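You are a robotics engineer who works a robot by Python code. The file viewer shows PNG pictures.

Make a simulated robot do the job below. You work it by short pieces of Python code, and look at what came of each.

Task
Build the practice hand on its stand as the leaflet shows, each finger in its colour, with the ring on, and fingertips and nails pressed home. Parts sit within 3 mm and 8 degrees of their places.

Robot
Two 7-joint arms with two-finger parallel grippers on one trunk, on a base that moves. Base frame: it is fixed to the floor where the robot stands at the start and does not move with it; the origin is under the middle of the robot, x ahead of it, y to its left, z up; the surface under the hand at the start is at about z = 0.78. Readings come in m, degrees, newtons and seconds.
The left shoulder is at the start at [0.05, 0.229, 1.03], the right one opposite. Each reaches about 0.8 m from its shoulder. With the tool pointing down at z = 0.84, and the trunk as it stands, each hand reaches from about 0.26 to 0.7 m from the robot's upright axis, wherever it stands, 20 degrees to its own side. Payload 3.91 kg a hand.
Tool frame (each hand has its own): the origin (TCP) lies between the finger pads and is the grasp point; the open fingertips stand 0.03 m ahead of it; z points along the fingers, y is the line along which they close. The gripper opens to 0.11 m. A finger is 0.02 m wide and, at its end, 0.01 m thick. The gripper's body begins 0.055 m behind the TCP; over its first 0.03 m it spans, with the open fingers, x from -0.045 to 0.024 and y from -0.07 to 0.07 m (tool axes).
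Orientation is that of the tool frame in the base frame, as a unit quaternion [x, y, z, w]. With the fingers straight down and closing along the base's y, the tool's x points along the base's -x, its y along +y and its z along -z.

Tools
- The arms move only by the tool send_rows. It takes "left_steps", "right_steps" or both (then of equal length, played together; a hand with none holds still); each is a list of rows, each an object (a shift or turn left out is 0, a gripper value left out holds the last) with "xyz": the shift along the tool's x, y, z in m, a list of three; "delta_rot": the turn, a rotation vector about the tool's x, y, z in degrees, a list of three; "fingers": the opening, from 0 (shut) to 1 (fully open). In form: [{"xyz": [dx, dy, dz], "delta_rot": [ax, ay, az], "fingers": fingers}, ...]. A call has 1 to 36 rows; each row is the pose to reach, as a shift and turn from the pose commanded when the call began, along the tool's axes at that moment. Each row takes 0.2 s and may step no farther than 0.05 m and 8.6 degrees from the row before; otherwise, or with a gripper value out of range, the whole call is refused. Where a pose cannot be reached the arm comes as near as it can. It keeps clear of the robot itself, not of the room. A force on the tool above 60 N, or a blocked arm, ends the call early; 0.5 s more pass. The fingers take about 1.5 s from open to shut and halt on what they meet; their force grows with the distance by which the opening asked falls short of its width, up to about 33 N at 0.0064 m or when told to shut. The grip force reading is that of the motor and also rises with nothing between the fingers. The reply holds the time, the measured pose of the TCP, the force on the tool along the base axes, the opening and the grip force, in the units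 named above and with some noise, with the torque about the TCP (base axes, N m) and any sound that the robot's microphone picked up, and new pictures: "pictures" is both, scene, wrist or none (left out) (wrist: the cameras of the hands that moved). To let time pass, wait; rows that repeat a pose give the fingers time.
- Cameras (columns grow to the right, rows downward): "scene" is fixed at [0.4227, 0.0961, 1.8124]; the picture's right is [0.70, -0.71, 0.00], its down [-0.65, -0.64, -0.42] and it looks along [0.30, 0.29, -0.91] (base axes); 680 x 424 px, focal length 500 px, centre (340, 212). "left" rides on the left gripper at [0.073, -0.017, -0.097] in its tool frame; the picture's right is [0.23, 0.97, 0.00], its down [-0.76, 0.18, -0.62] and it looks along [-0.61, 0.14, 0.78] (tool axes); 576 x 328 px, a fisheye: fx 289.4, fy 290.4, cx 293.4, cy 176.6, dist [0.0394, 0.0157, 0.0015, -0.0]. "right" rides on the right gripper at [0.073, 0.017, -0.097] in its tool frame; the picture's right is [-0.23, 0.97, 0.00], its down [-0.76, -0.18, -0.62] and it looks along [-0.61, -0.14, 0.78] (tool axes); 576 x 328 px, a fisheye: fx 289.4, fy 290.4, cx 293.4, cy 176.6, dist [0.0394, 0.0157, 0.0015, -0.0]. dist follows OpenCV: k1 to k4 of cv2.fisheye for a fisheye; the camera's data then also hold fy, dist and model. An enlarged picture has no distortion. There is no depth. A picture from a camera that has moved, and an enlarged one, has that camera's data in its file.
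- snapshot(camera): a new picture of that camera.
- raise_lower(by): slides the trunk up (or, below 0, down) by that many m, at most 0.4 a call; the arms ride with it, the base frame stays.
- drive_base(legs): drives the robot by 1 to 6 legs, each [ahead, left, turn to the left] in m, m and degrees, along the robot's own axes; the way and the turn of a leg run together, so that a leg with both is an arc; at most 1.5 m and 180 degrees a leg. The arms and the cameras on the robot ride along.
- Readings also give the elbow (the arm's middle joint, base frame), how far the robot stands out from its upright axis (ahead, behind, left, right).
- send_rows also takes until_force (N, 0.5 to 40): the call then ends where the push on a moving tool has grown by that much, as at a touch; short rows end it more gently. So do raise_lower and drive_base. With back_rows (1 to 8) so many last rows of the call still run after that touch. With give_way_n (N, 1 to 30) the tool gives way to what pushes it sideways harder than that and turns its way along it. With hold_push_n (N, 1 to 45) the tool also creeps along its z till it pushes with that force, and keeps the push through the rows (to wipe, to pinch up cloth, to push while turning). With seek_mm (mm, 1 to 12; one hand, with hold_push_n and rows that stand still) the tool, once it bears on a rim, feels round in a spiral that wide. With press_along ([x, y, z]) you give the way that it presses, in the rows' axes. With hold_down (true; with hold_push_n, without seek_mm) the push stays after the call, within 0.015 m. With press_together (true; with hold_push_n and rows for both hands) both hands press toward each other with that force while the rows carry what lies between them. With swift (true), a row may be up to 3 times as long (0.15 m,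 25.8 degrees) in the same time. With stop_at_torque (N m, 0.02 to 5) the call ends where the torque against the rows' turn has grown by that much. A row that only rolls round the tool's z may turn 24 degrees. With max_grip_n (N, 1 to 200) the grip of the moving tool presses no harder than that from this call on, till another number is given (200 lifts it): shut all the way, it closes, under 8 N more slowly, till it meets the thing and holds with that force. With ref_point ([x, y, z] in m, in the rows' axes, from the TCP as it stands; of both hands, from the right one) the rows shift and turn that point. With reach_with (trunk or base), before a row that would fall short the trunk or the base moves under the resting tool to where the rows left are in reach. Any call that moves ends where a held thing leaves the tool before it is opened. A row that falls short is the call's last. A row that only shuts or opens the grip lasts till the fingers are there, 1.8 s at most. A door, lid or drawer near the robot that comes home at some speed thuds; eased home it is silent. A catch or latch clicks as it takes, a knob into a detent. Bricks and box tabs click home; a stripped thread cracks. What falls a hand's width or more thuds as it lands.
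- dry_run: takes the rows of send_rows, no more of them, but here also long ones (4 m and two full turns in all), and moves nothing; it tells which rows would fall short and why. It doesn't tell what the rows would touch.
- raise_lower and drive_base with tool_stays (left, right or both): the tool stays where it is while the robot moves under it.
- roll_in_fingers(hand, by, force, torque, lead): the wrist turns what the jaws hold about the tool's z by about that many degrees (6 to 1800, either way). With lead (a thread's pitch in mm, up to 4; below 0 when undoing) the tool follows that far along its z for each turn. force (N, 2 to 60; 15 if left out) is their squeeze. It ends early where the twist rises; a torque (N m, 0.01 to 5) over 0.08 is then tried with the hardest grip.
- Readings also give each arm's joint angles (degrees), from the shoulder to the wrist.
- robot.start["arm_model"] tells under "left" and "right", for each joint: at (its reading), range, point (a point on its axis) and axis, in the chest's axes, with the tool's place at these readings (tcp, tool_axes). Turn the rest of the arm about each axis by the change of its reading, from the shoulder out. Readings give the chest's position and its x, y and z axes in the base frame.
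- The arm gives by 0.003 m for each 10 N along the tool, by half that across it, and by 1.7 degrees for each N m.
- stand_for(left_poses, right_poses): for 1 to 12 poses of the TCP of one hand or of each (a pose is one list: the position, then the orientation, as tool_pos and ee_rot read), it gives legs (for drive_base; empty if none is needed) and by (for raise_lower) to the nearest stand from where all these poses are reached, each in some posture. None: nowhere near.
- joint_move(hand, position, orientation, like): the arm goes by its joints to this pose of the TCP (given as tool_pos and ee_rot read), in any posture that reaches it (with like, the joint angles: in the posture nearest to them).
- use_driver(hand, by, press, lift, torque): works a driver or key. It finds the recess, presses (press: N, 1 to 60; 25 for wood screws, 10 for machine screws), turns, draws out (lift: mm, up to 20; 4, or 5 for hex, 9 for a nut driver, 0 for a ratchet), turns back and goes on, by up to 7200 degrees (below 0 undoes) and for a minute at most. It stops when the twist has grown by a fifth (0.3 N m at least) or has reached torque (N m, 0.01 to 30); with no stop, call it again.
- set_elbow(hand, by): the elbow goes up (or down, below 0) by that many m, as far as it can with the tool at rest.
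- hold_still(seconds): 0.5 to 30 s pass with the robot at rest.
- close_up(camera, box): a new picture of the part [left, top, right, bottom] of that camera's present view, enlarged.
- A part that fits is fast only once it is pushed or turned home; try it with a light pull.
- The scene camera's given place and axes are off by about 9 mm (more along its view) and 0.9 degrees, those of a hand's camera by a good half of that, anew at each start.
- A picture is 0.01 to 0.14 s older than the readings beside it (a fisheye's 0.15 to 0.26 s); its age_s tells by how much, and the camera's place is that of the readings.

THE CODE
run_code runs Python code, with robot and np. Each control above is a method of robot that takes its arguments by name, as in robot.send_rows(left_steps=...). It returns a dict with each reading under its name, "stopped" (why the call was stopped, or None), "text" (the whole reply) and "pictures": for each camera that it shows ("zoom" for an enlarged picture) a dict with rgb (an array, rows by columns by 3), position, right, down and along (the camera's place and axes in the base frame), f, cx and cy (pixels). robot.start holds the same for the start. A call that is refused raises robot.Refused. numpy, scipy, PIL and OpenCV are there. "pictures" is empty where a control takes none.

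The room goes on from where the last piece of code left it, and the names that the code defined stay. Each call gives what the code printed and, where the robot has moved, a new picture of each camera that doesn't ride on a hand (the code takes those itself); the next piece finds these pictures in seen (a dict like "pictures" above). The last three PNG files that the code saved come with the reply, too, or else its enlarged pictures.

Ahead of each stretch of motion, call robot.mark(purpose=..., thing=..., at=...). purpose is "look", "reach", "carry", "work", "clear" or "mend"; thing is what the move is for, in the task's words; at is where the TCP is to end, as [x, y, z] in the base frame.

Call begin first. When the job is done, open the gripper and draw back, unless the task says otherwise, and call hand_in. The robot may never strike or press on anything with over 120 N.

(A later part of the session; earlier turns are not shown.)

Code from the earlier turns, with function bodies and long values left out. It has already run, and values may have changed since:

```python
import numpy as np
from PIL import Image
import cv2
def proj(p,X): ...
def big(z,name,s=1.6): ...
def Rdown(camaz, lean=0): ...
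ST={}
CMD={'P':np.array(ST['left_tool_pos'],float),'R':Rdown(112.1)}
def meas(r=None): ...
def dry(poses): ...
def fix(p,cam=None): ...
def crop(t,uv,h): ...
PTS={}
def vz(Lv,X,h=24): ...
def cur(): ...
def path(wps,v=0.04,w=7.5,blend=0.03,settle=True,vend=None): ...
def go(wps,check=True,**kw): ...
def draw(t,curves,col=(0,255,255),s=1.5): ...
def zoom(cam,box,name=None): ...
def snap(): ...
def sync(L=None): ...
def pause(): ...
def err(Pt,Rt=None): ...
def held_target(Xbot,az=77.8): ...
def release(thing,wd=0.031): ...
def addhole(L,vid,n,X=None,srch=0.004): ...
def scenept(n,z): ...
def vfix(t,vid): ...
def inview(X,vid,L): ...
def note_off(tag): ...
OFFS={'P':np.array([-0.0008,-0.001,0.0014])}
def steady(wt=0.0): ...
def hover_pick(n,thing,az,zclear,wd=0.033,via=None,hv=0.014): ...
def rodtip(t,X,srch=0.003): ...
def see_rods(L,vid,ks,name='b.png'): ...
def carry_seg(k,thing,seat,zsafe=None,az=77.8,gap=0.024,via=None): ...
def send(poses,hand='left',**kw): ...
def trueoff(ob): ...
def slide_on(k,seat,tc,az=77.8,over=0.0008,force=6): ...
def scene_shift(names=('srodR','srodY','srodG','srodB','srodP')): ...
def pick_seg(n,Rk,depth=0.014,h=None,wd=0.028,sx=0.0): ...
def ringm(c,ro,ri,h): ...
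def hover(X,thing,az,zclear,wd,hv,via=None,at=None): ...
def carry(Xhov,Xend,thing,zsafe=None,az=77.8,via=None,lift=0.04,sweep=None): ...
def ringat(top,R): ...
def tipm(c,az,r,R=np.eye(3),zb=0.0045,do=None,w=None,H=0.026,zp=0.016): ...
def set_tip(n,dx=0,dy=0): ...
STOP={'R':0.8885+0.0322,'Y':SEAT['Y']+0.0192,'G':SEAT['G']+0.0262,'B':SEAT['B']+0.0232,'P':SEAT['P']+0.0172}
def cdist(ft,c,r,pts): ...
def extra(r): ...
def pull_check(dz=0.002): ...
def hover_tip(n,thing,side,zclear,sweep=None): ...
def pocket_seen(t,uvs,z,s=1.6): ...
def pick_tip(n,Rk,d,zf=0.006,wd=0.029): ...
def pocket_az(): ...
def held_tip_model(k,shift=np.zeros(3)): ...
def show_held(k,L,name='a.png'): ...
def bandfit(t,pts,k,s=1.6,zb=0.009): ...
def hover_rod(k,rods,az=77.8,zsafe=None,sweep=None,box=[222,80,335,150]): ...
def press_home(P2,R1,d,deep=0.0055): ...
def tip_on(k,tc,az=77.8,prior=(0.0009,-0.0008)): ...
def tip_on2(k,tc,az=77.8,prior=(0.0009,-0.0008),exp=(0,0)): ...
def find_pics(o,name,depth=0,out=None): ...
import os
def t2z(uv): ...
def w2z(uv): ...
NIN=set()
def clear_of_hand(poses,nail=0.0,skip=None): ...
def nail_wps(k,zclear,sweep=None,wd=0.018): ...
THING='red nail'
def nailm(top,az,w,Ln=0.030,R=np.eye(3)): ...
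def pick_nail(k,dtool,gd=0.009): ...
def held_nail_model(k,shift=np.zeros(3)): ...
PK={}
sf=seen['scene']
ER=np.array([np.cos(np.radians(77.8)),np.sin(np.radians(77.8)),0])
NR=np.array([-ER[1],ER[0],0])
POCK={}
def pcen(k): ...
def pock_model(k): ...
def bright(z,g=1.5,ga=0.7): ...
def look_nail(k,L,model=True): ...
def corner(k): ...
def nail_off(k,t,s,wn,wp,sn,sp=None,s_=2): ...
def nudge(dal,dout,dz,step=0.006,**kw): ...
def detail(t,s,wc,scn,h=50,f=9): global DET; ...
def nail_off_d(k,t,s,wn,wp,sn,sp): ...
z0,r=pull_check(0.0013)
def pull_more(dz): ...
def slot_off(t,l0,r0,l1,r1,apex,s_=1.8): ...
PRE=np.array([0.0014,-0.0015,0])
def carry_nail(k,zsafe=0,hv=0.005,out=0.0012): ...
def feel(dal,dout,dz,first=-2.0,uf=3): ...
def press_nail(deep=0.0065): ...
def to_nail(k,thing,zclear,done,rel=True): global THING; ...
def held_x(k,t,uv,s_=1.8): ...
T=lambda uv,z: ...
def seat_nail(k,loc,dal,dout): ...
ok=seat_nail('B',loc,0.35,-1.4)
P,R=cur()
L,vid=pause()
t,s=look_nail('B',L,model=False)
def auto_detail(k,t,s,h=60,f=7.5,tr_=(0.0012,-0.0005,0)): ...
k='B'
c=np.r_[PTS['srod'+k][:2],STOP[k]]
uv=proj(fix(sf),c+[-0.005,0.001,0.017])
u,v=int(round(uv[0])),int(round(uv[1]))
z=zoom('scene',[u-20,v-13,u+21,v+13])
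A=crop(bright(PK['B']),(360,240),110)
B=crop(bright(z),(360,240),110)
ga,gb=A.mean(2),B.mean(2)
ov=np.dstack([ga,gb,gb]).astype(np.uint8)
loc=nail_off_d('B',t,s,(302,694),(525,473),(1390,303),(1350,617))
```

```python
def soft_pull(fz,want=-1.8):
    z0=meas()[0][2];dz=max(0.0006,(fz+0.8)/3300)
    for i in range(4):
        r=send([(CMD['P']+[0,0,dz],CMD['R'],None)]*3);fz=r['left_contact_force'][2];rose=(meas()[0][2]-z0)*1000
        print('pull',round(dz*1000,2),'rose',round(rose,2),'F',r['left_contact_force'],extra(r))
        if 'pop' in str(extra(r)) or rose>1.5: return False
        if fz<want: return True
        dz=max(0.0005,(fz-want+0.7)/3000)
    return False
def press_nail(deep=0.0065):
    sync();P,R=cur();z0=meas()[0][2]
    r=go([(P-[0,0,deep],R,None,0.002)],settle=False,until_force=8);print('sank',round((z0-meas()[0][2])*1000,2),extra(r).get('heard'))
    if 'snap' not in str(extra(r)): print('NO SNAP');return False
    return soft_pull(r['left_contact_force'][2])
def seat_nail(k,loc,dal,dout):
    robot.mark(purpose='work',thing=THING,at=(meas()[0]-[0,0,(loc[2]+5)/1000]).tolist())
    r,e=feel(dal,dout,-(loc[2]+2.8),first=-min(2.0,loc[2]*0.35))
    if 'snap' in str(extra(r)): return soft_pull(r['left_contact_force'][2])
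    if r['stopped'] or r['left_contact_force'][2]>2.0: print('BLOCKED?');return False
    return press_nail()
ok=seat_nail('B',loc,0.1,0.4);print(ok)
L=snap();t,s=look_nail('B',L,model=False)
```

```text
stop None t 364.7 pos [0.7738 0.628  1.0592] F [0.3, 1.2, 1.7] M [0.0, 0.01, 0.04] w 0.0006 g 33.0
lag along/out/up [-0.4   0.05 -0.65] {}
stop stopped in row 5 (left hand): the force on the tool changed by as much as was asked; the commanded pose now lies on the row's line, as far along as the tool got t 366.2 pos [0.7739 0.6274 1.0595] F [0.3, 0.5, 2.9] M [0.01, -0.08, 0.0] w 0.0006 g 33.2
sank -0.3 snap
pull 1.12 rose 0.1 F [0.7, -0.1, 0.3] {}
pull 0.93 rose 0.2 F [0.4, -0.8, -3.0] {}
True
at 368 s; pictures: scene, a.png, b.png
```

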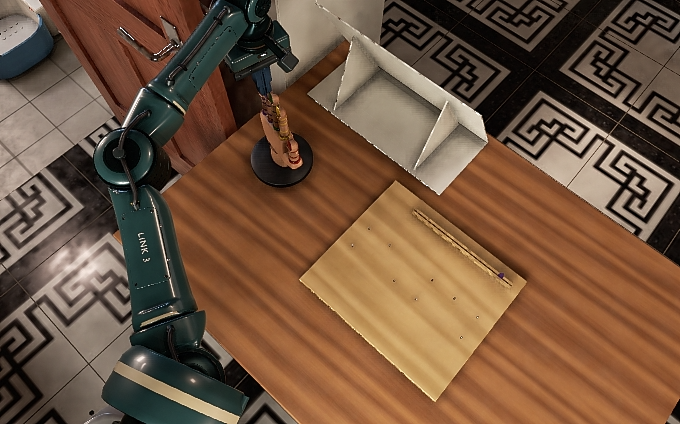

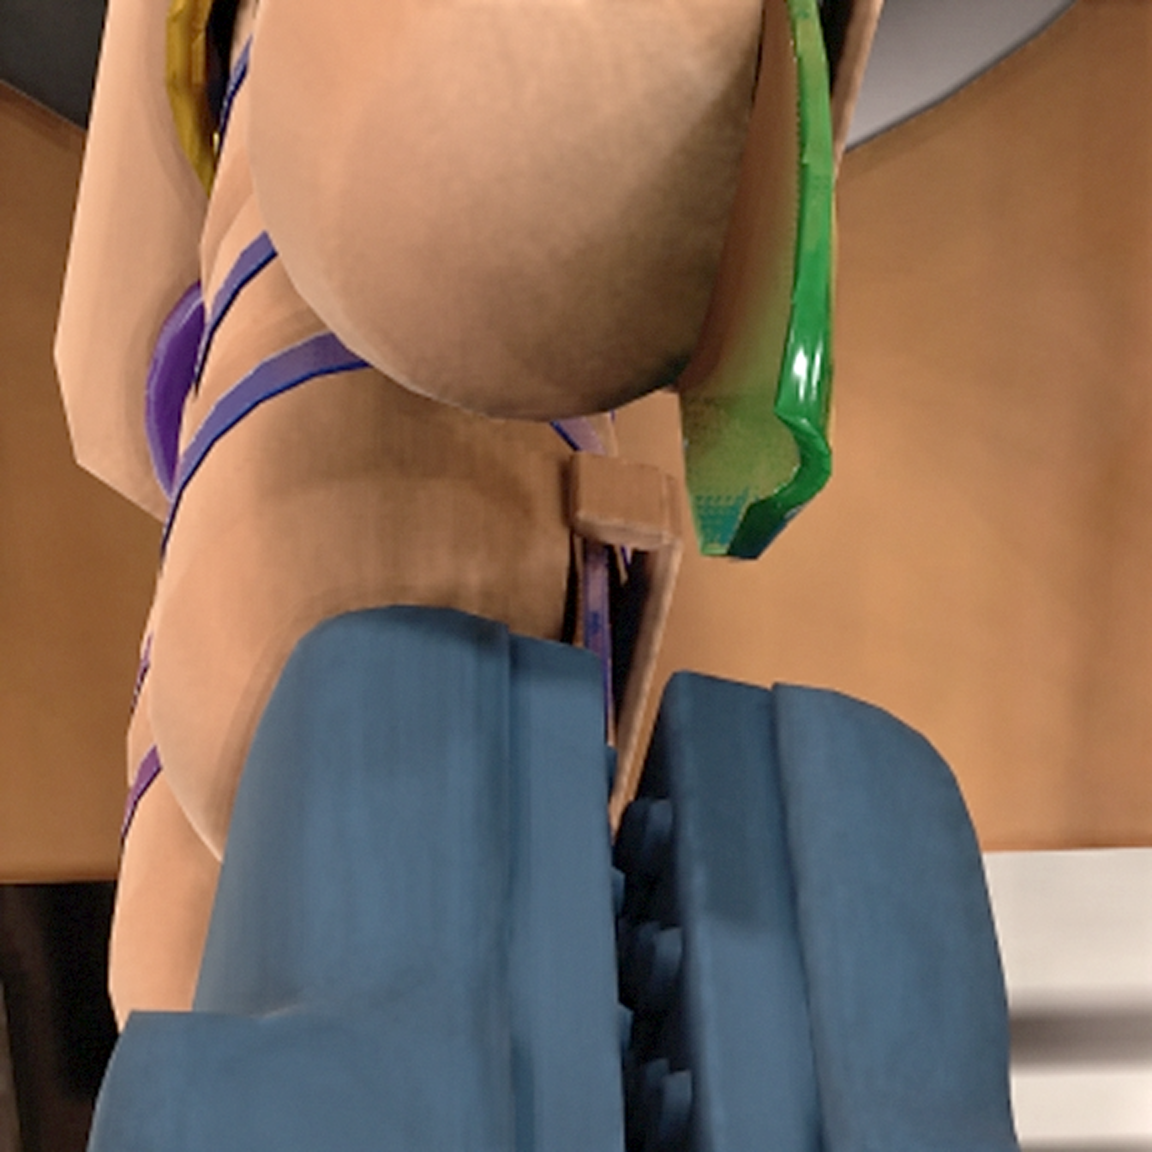

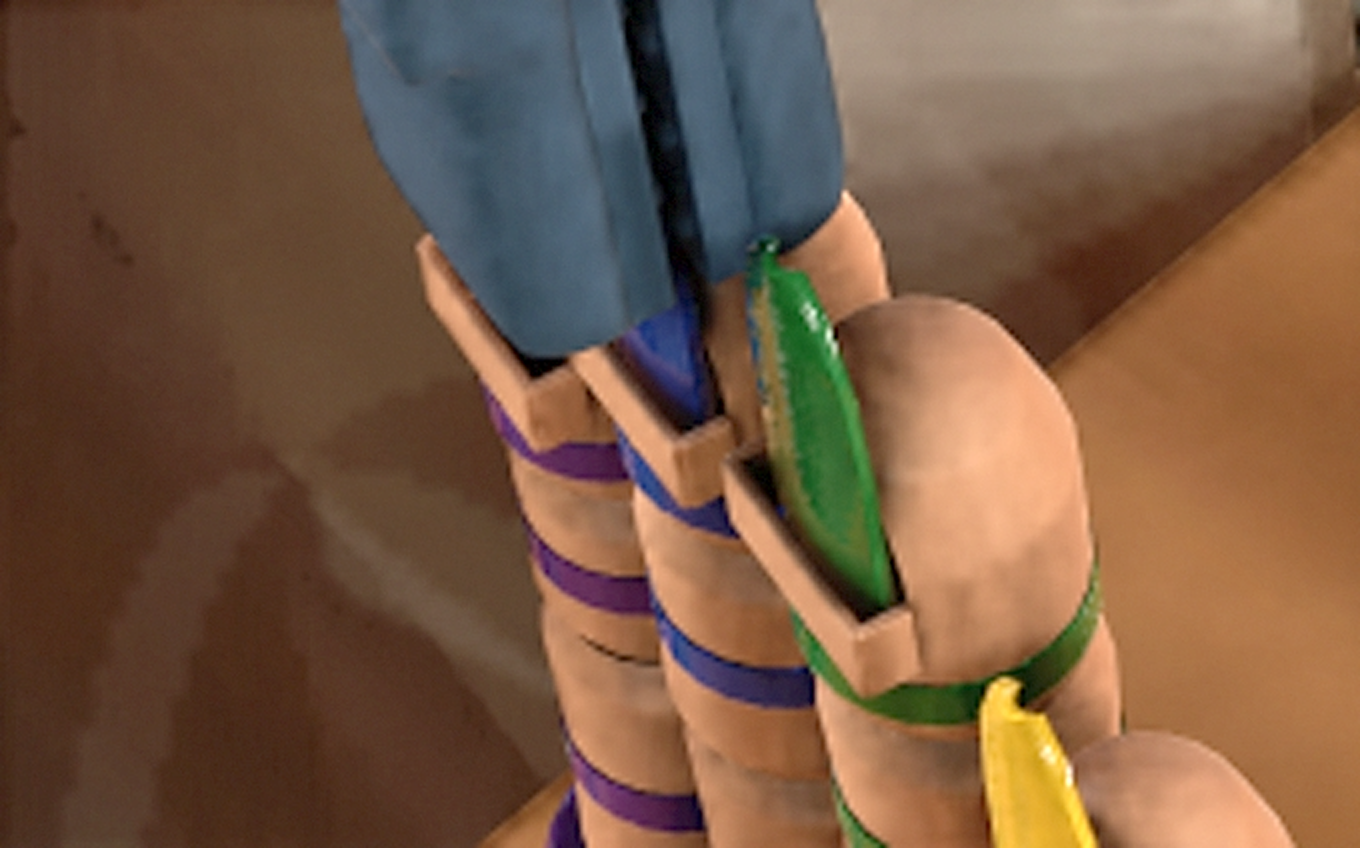

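```python
release(THING,0.012);NIN.add('B');steady()
for zc in (1.105,1.112,1.12):
    wps,Hv,Rk=nail_wps('P',zc,sweep=175.2,wd=0.016);ps=path(wps,blend=0.015,settle=False,w=8.0)
    CM=dict(CMD);print(zc,len(ps),clear_of_hand(ps,skip='B'),[(p[0]-CMD['P']).round(3).tolist() for p in ps[:5]],dry(ps)[:150])
```

```text
stop None t 368.2 pos [0.7745 0.6285 1.0605] F [0.0, -0.6, -0.6] M [-0.01, 0.0, -0.01] w 0.0119 g 0.1
1.105 26 (np.float64(5.4), (1, 'G')) [[0.0, 0.0, 0.015], [0.001, -0.006, 0.04], [0.007, -0.031, 0.035], [0.014, -0.058, 0.028], [0.02, -0.084, 0.021]] every row is in reach
1.112 27 (np.float64(5.7), (0, 'G')) [[0.0, 0.0, 0.014], [0.0, -0.001, 0.043], [0.005, -0.023, 0.044], [0.012, -0.049, 0.037], [0.018, -0.075, 0.03]] every row is in reach
1.12 27 (np.float64(5.7), (0, 'G')) [[0.0, 0.0, 0.015], [0.0, -0.0, 0.044], [0.004, -0.016, 0.054], [0.01, -0.043, 0.046], [0.017, -0.069, 0.038]] every row is in reach
at 368 s; pictures: scene
```

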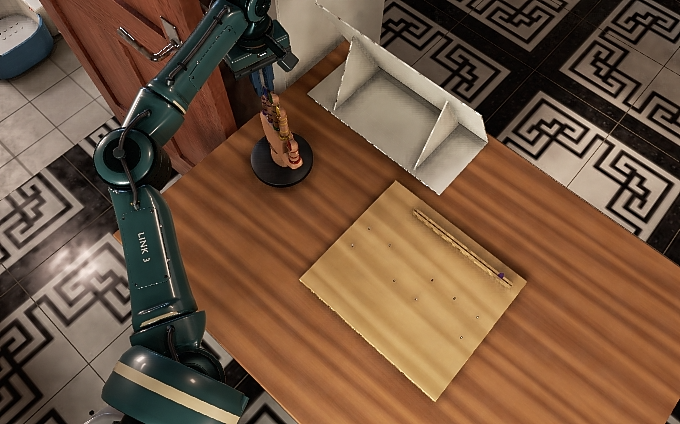

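```python
L,t=to_nail('P','purple nail',1.112,'B',rel=False)
```

```text
27 (np.float64(5.7), (0, 'G')) [[0.0, 0.0, 0.014], [0.0, -0.001, 0.043], [0.005, -0.023, 0.044], [0.012, -0.049, 0.037], [0.018, -0.075, 0.03]]
stop None t 374.0 pos [0.9051 0.0738 0.8552] F [0.5, 0.2, -0.3] M [0.02, -0.02, 0.05] w 0.0158 g 0.1
nailhover off [-0.98 -2.29 -1.2 ]
[68.0, 59.9, -56.1, 30.9, 71.7, -88.2, -51.2]
at 375 s; pictures: scene, a.png, b.png
```

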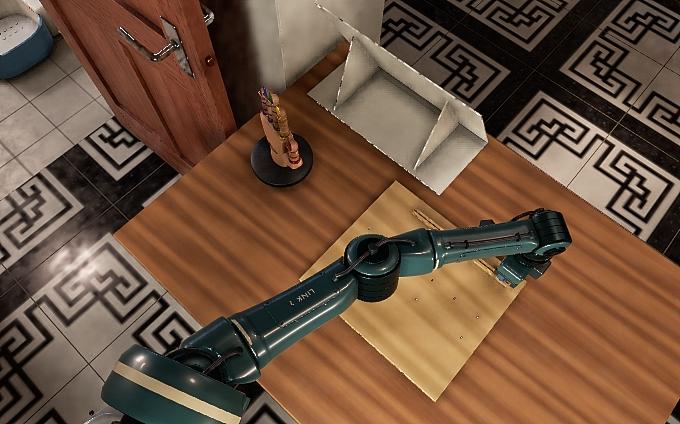

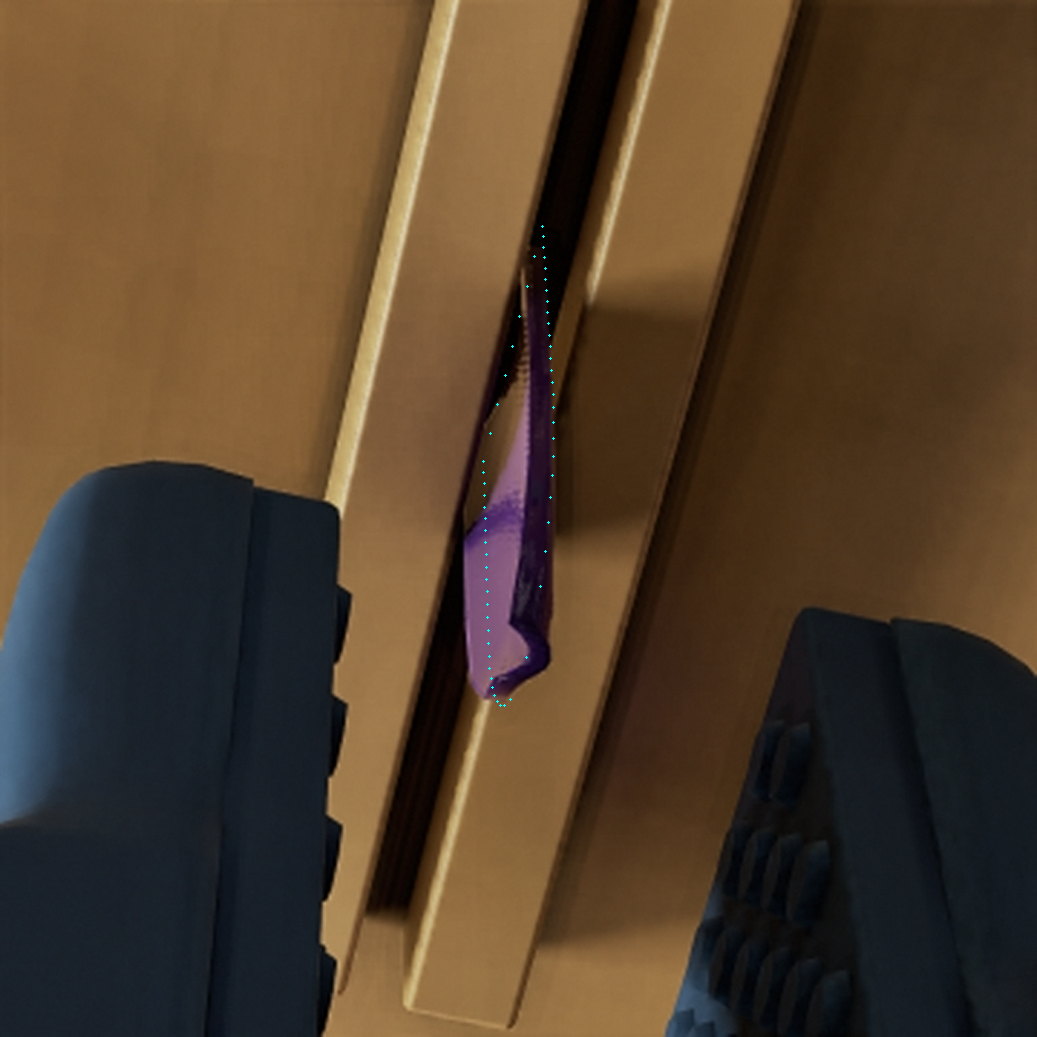

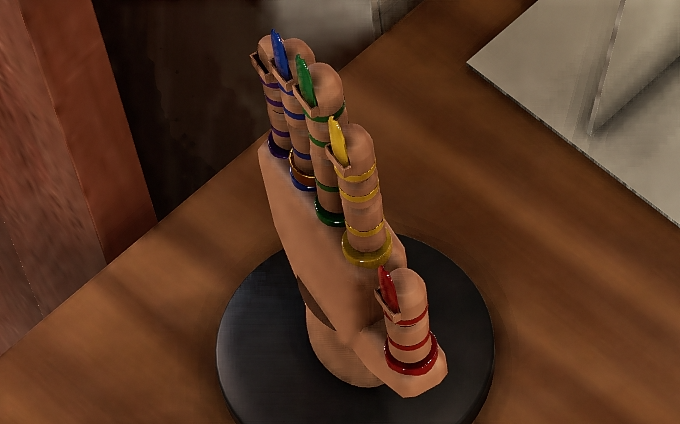

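```python
dt=slot_off(t,(588,0),(655,0),(366,900),(428,900),(537,655))
L=pick_nail('P',dt+[-0.0016,0.0005],gd=0.009);ZPICK=CMD['P'][2];print(ZPICK)
m,b=held_nail_model('P');t=vz(L,b+[0,0,0.012],26);Image.fromarray(draw(t,m,s=1.8)).save('a.png')
```

```text
slot y 0.45 yaw -0.09 apex x 1.23
stop None t 375.5 pos [0.9063 0.0721 0.8414] F [0.5, -0.3, 0.0] M [0.01, 0.01, 0.01] w 0.0112 g 0.0
err mm [ 0.34 -0.97  1.6 ] in tool [-0.99  0.28 -1.6 ] [-0.17  0.48 -0.17]
pick off [-0.64 -3.26  0.4 ]
stop None t 376.2 pos [0.9062 0.0721 0.8411] F [0.2, 0.5, -0.4] M [0.02, -0.02, 0.01] w 0.0006 g 32.9
{'top': array([-0.0001,  0.    ,  0.0213]), 'ax': array([-0.0026,  0.    , -1.    ]), 'h': 0.031}
0.841
at 376 s; pictures: scene, a.png
```

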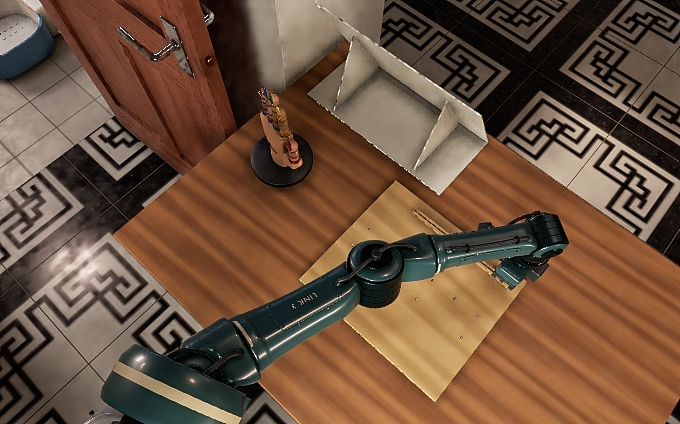

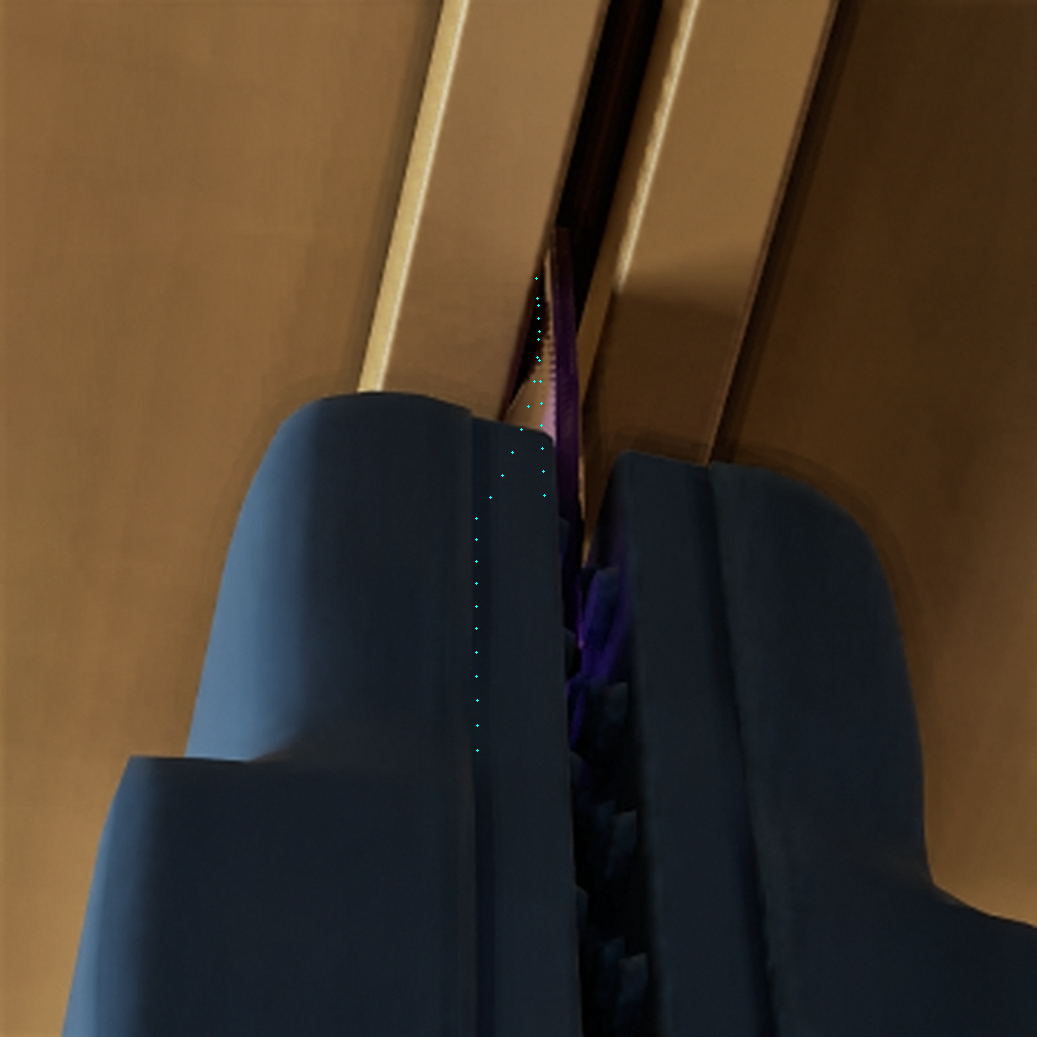

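```python
held_x('P',t,(563,229))
def carry_nailP(k='P',zsafe=1.112,hv=0.004,out=0.0012):
    steady();P,R=cur();Ph,Rh=held_target(pcen(k)+NR*out+[0,0,hv],257.8);Ph=Ph-PRE+ER*0.0006
    ztop=zsafe;e_=np.r_[(P-Ph)[:2]/np.linalg.norm((P-Ph)[:2]),0];Q=np.r_[Ph[:2],ztop]+e_*0.09
    A=P+[0,0,0.035];Rm=Rdown(175.2)
    wps=[(P+[0,0,0.012],R,None,0.012),(A,R,None,0.025),((A+Q)/2+[0,0,0.02],Rm,None),(Q,Rh,None),(np.r_[Ph[:2],ztop],Rh,None,0.025),(Ph+[0,0,0.03],Rh,None,0.016),(Ph+[0,0,0.011],Rh,None,0.011),(Ph,Rh,None,0.006)]
    ps=path(wps,blend=0.02,settle=False,w=8.0);cl=clear_of_hand([(p[0]+PRE+OFFS['P'],p[1],p[2]) for p in ps],nail=0.022,skip=k);print(len(ps),cl,[((p[0]-Ph)*1000).round(1).tolist() for p in ps[-9:]])
    assert cl[0]>5
    robot.mark(purpose='carry',thing=THING,at=held_target(pcen(k)-[0,0,0.005],257.8)[0].tolist())
    go(wps,blend=0.02,settle=False,w=8.0);L,vid=pause();err(Ph,Rh);note_off('hov');print(ST['left_joint angles'],ST['left_contact_force'])
    return L
L=carry_nailP();t,s=look_nail('P',L,model=False);auto_detail('P',t,s)
```

```text
corner [ 7.8927  0.0773 52.3145] {'top': array([0.0023, 0.    , 0.0213]), 'ax': array([-0.0026,  0.    , -1.    ]), 'h': 0.031}
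33 (np.float64(7.5), (31, 'B')) [[11.2, -48.9, 63.2], [5.8, -24.9, 63.2], [0.8, -2.4, 59.1], [0.2, 0.5, 43.9], [0.2, 0.5, 28.7], [0.2, 0.5, 17.9], [0.2, 0.5, 8.9], [0.2, 0.5, 3.0], [0.2, 0.5, 0.0]]
stop None t 383.1 pos [0.7792 0.6534 1.0487] F [-0.3, -0.1, -0.3] M [0.0, 0.0, -0.02] w 0.0006 g 33.3
err mm [ 1.12 -0.96  0.24] in tool [ 0.7  -1.3  -0.23] [-0.14 -0.31 -0.23]
hov off [ 0.92 -1.46  0.24]
[70.8, 133.2, -74.6, 45.5, 98.8, -99.5, 60.3] [-0.4, 0.8, 0.7]
at 384 s; pictures: scene, a.png, b.png, c.png
```

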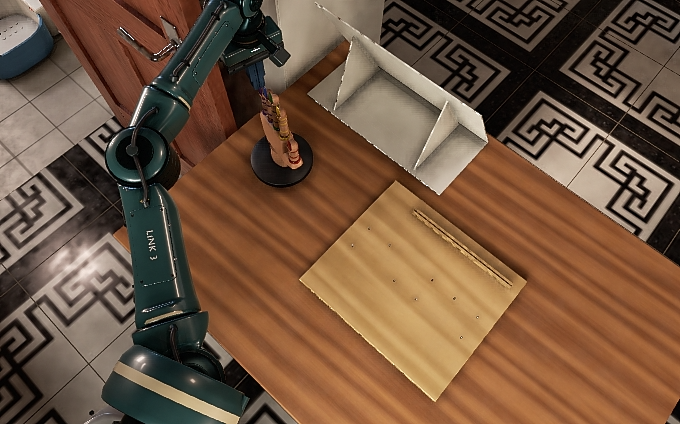

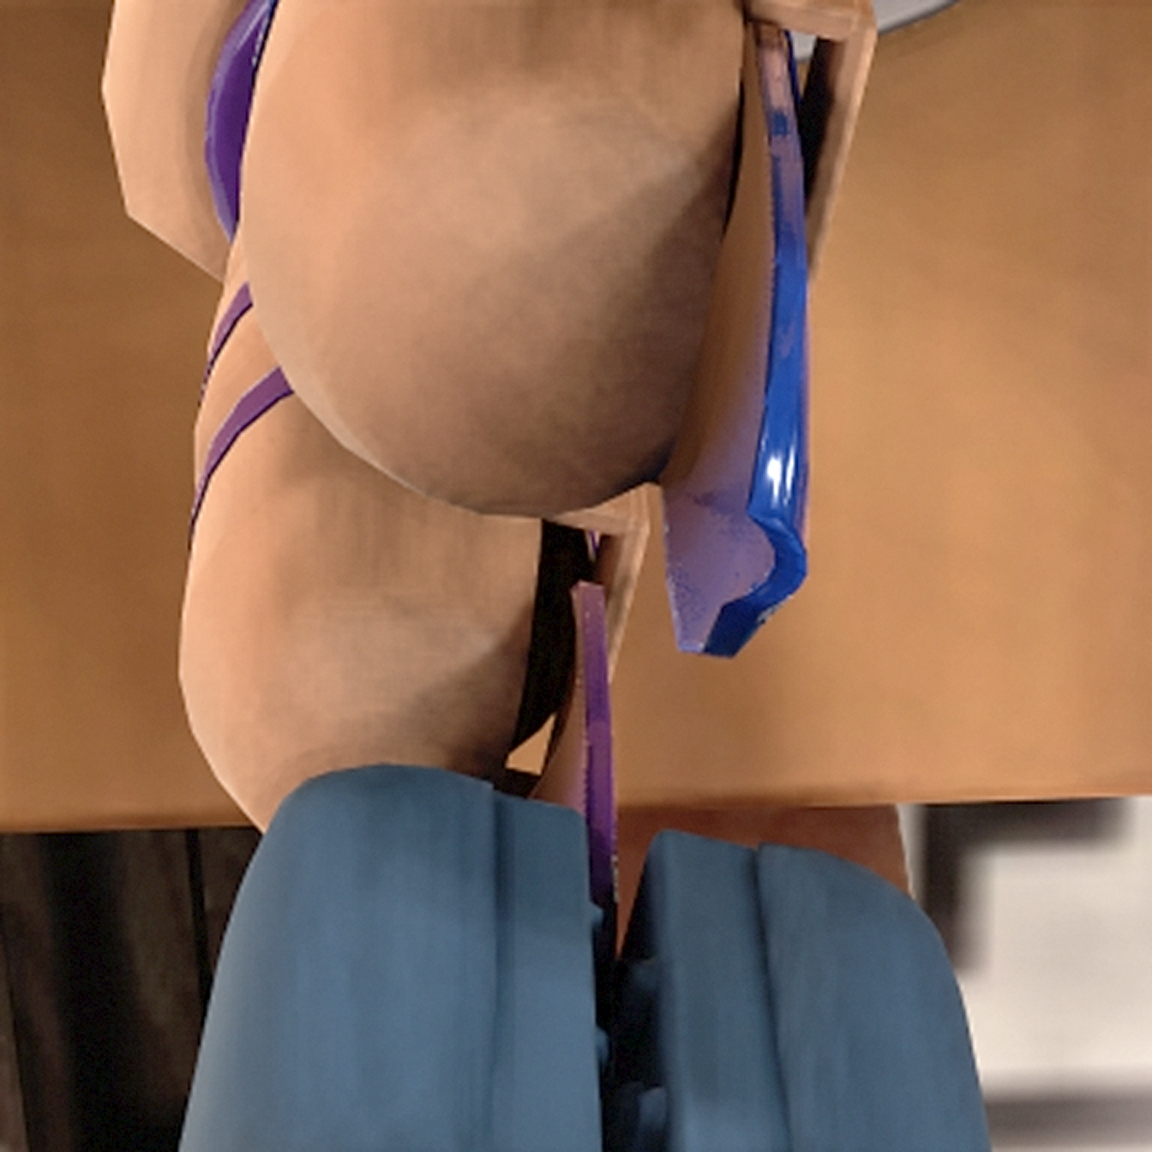

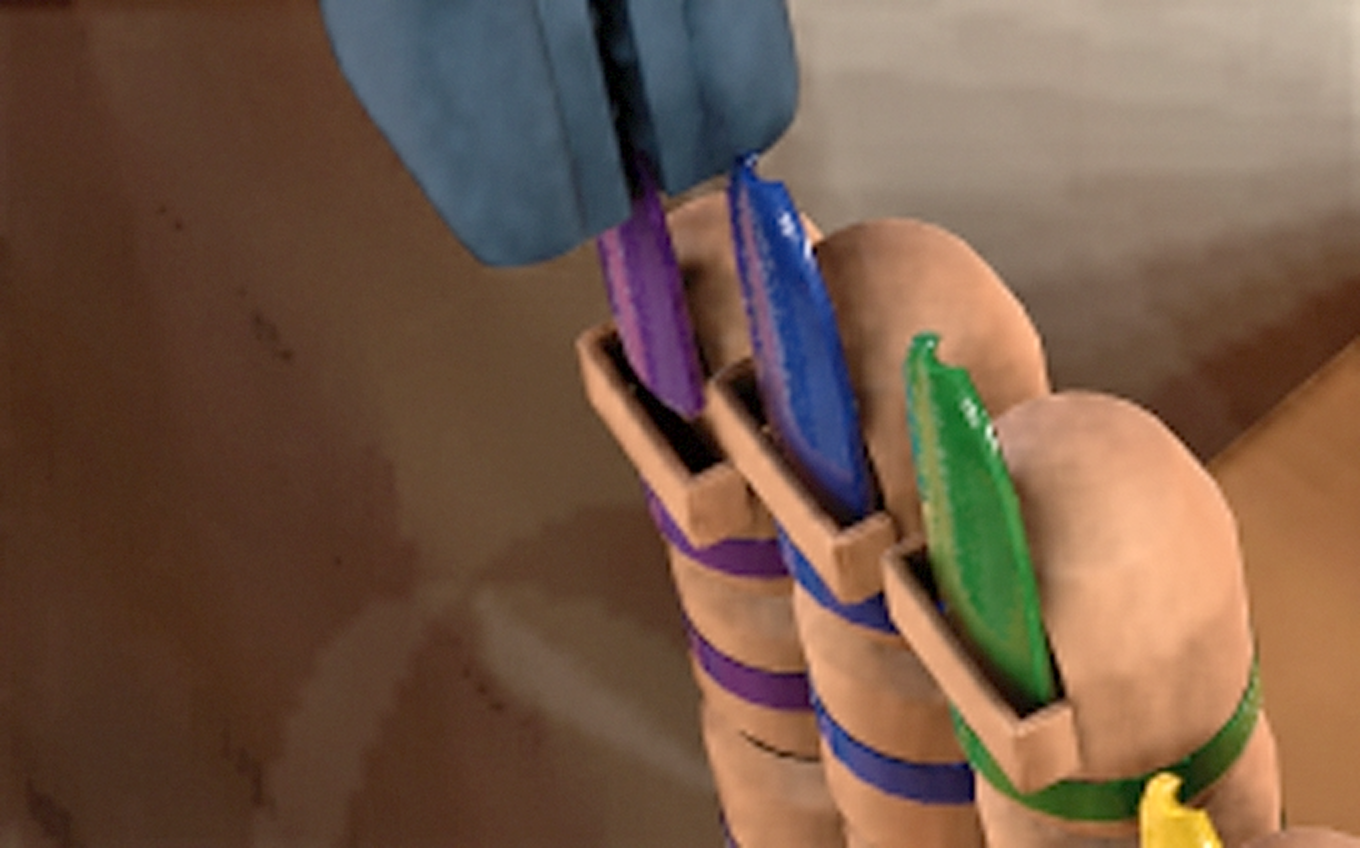

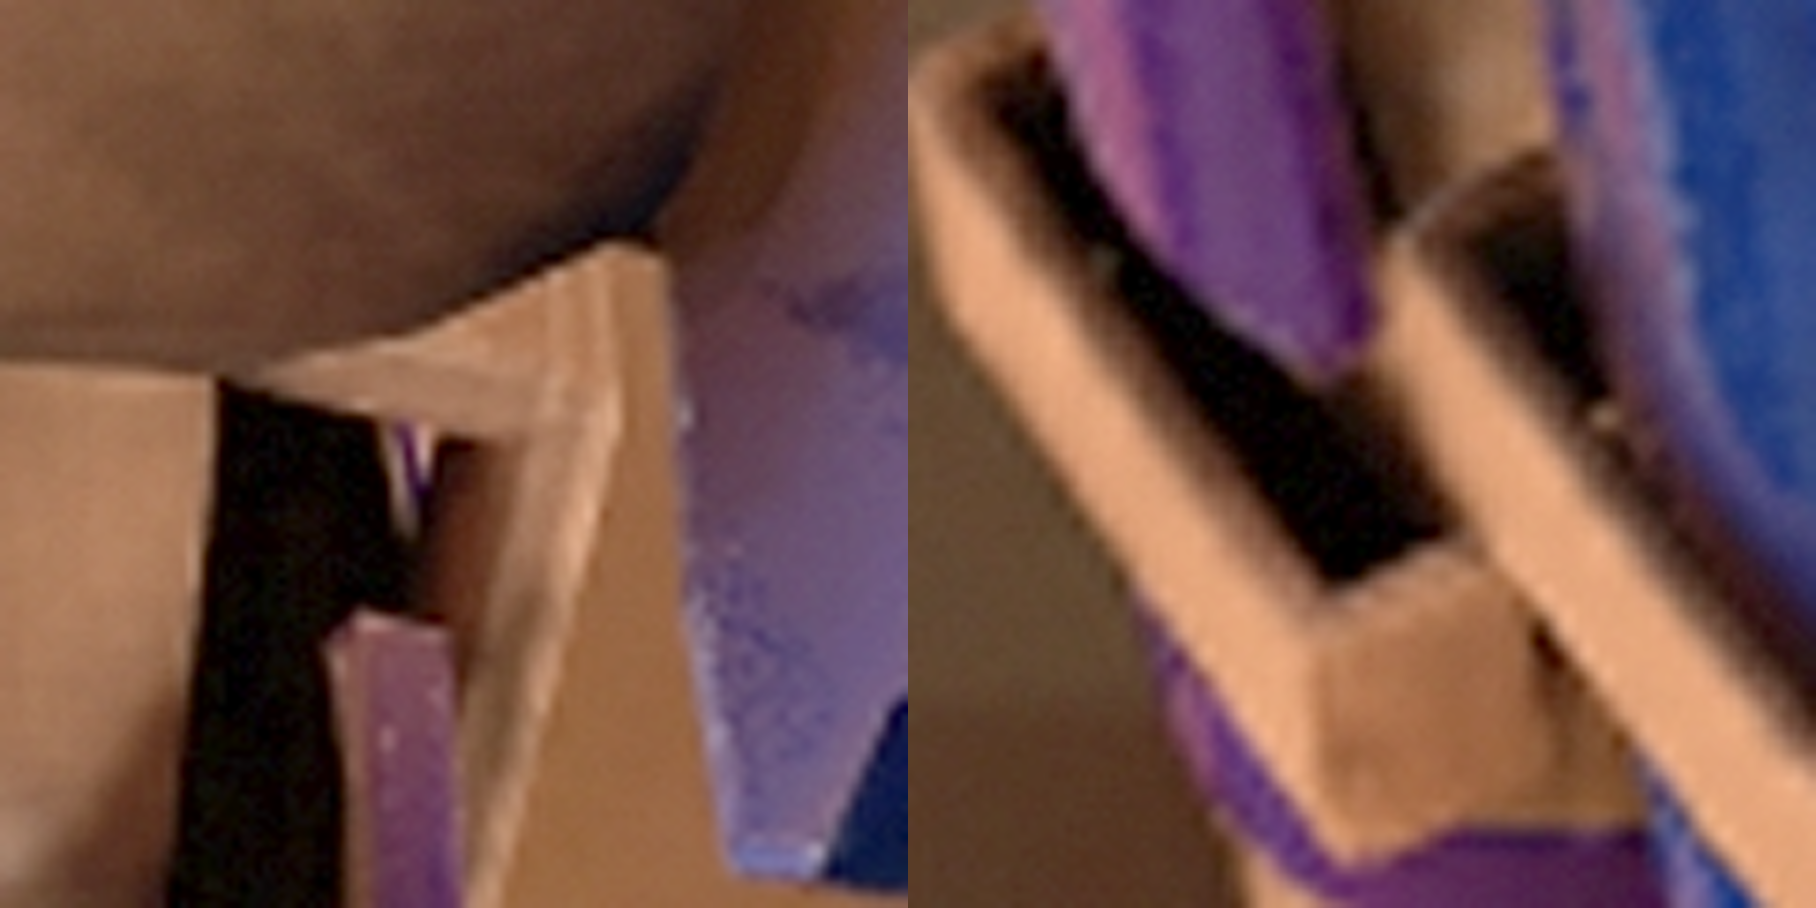

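```python
loc=nail_off_d('P',t,s,(402,619),(533,450),(1352,366),(1337,603))
print('expected up',(CMD['P'][2]+0.4*(meas()[0][2]-CMD['P'][2])-(ZPICK-0.7888-0.0023)-POCK['P']['z'])*1000)
```

```text
true-read [ 1.11 -1.77  0.  ] true-CMD [ 2.03 -3.24  0.24] res 0.18 corner in tool [ 8.05 -0.05 51.54] 
nail corner from pocket corner (along, out, up) [ 0.18 -1.29  5.04] want (0.45,-1.7)
   wrist at model z [ 0.34 -1.33  4.25]
   scene at model z [ 0.93 -1.41  4.25]
expected up 6.536467323795536
at 384 s; pictures: none, as the robot has not moved
```

```python
ok=seat_nail('P',loc,0.25,-0.4);print(ok)
L=snap();t,s=look_nail('P',L,model=False)
```

```text
stop None t 384.8 pos [0.7796 0.6543 1.0401] F [0.4, -0.1, 1.4] M [0.01, -0.03, 0.01] w 0.0006 g 33.0
lag along/out/up [ 0.74  0.1  -1.06] {}
stop stopped in row 5 (left hand): the force on the tool changed by as much as was asked; the commanded pose now lies on the row's line, as far along as the tool got t 386.5 pos [0.7818 0.6542 1.0394] F [0.2, 0.1, 1.8] M [0.03, -0.07, -0.02] w 0.0006 g 33.1
sank 0.7 snap
pull 0.79 rose 0.0 F [2.5, 2.5, 0.2] {}
pull 0.9 rose 0.1 F [0.7, 0.5, -2.2] {}
True
at 388 s; pictures: scene, a.png, b.png
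```

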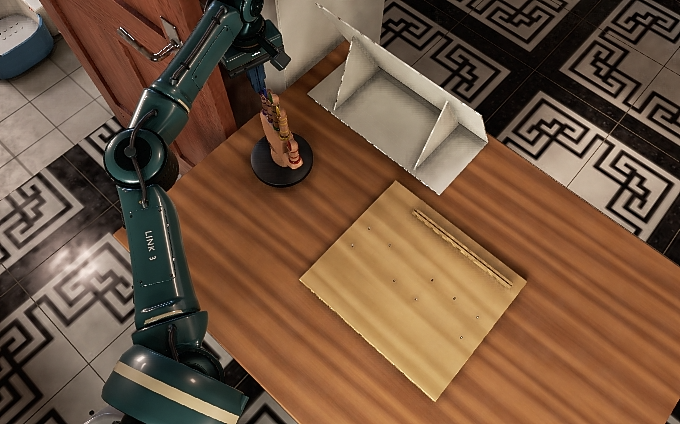

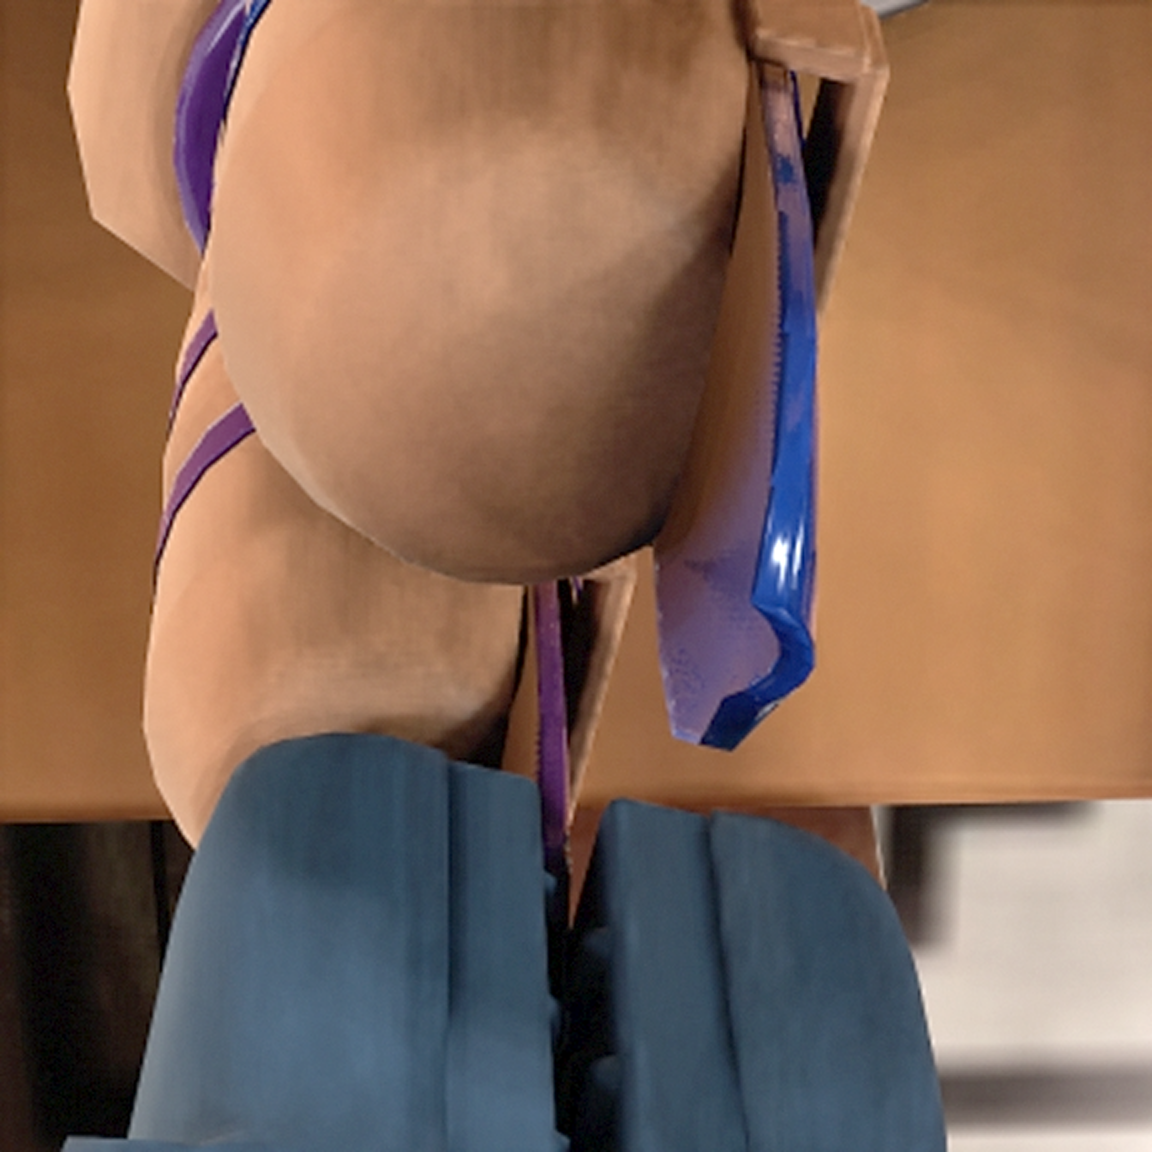

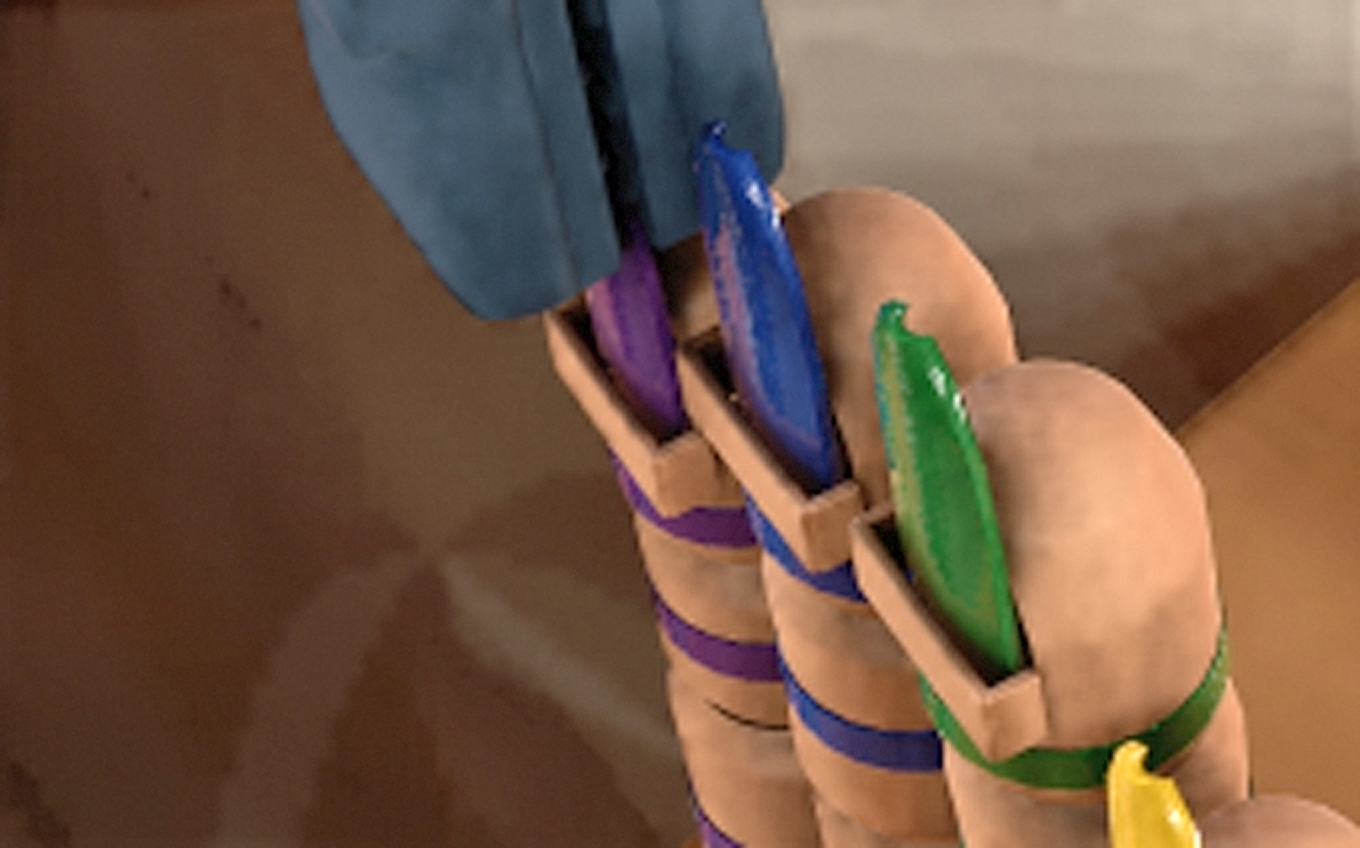

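```python
release(THING,0.012);NIN.add('P');steady();P,R=cur()
End=np.array([0.655,0.585,1.15]);Re=Rdown(178)
wps=[(np.r_[P[:2],1.075],R,None,0.025),(np.r_[P[:2],1.115],R,0.03,0.03),(End,Re,0.11)]
ps=path(wps,blend=0.02,settle=True);cl=clear_of_hand(ps,skip='P');print(len(ps),cl,[(p[0]-CMD['P']).round(3).tolist() for p in ps[:5]]);assert cl[0]>5
robot.mark(purpose='clear',thing='practice hand',at=End.tolist())
r=go(wps,blend=0.02,settle=True);print(extra(r),ST['left_elbow'])
L=snap();Image.fromarray(L['rgb']).resize((1152,656),Image.LANCZOS).save('a.png')
t=vz(L,np.array([0.772,0.595,0.965]),85);big(bright(t,1.2,0.85),'b.png',1.9)
s=zoom('scene',[225,80,330,190]);big(bright(s,1.3,0.8),'c.png',2.2)
```

```text
stop None t 388.4 pos [0.779  0.6538 1.0397] F [0.0, -1.2, 0.0] M [0.0, 0.01, -0.01] w 0.0117 g 0.0
17 (np.float64(9.4), (0, 'B')) [[0.0, 0.0, 0.012], [0.0, 0.0, 0.035], [-0.001, -0.0, 0.063], [-0.008, -0.005, 0.075], [-0.018, -0.01, 0.079]]
Traceback (most recent call last):
  File "code172", line 6, in <module>
    r=go(wps,blend=0.02,settle=True);print(extra(r),ST['left_elbow'])
  File "code32", line 49, in go
    if not t.startswith('every'): raise RuntimeError(t)
                                  ^^^^^^^^^^^^^^^^^^^^^
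RuntimeError: left hand would fall short: row 11, 12, 13, 14, 15, 16, 17 (row 11: joint 2, 6 at its end (1 is at the shoulder); short by 0.005 m and 2.0 degrees; another posture of the arm reaches the last pose; with reach_with the robot looks for a place from which the rows are in reach)
at 388 s; pictures: scene
```

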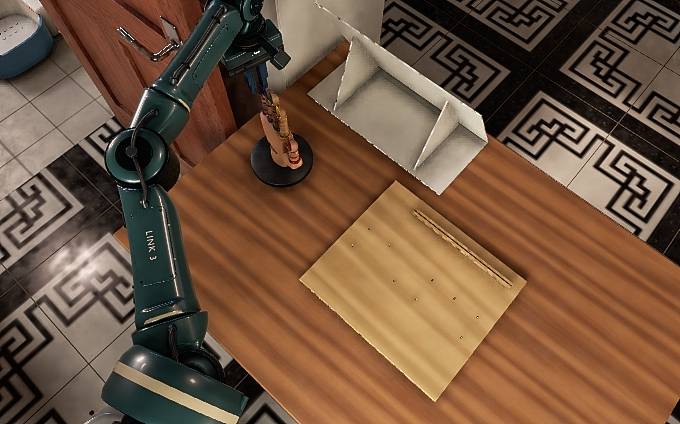

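```python
for End,az,lean in [((0.70,0.50,1.11),225,0),((0.69,0.52,1.11),215,-12),((0.68,0.54,1.12),200,-15),((0.72,0.48,1.11),235,0),((0.70,0.50,1.12),225,-12)]:
    wps=[(np.r_[P[:2],1.075],R,None,0.025),(np.r_[P[:2],1.112],R,0.03,0.03),(np.array(End),Rdown(az,lean),0.11)]
    ps=path(wps,blend=0.02,settle=True);print(End,az,lean,len(ps),clear_of_hand(ps,skip='P'),dry(ps)[:90])
```

```text
(0.7, 0.5, 1.11) 225 0 10 (np.float64(9.4), (0, 'B')) every row is in reach
(0.69, 0.52, 1.11) 215 -12 12 (np.float64(9.4), (0, 'B')) left hand would fall short: row 10, 11, 12 (row 10: joint 2, 6 at its end (1 is at the sho
(0.68, 0.54, 1.12) 200 -15 14 (np.float64(9.4), (0, 'B')) left hand would fall short: row 10, 11, 12, 13, 14 (row 10: joint 2, 6 at its end (1 is at
(0.72, 0.48, 1.11) 235 0 10 (np.float64(9.4), (0, 'B')) every row is in reach
(0.7, 0.5, 1.12) 225 -12 10 (np.float64(9.4), (0, 'B')) every row is in reach
at 388 s; pictures: scene
```

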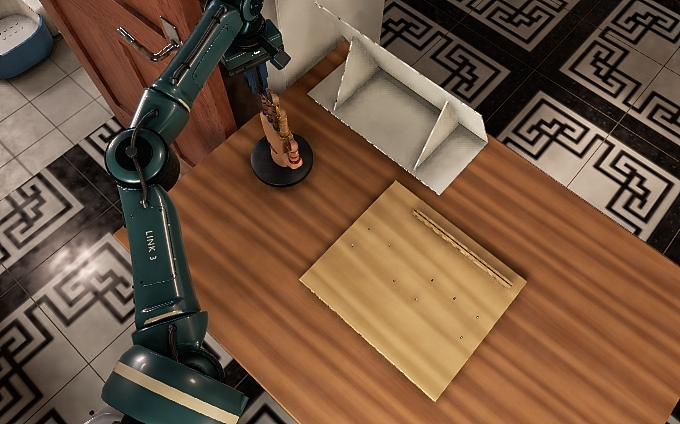

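```python
s0=zoom('scene',[225,80,330,190])
End=np.array([0.70,0.49,1.12]);wps=[(np.r_[P[:2],1.075],R,None,0.025),(np.r_[P[:2],1.112],R,0.03,0.03),(End,Rdown(228,-12),0.11)]
robot.mark(purpose='clear',thing='practice hand',at=End.tolist())
r=go(wps,blend=0.02,settle=True);print(extra(r),ST['left_elbow'])
L=snap();Image.fromarray(L['rgb']).resize((1152,656),Image.LANCZOS).save('a.png')
t=vz(L,np.array([0.772,0.595,0.975]),75);big(bright(t,1.2,0.85),'b.png',1.9)
big(bright(s0,1.3,0.8),'c.png',2.2)
```

```text
stop None t 390.7 pos [0.7015 0.4891 1.1198] F [0.0, 0.1, -0.5] M [-0.01, 0.0, -0.01] w 0.109 g 0.0
{} [0.4275, 0.5797, 1.1787]
at 391 s; pictures: scene, a.png, b.png, c.png
```

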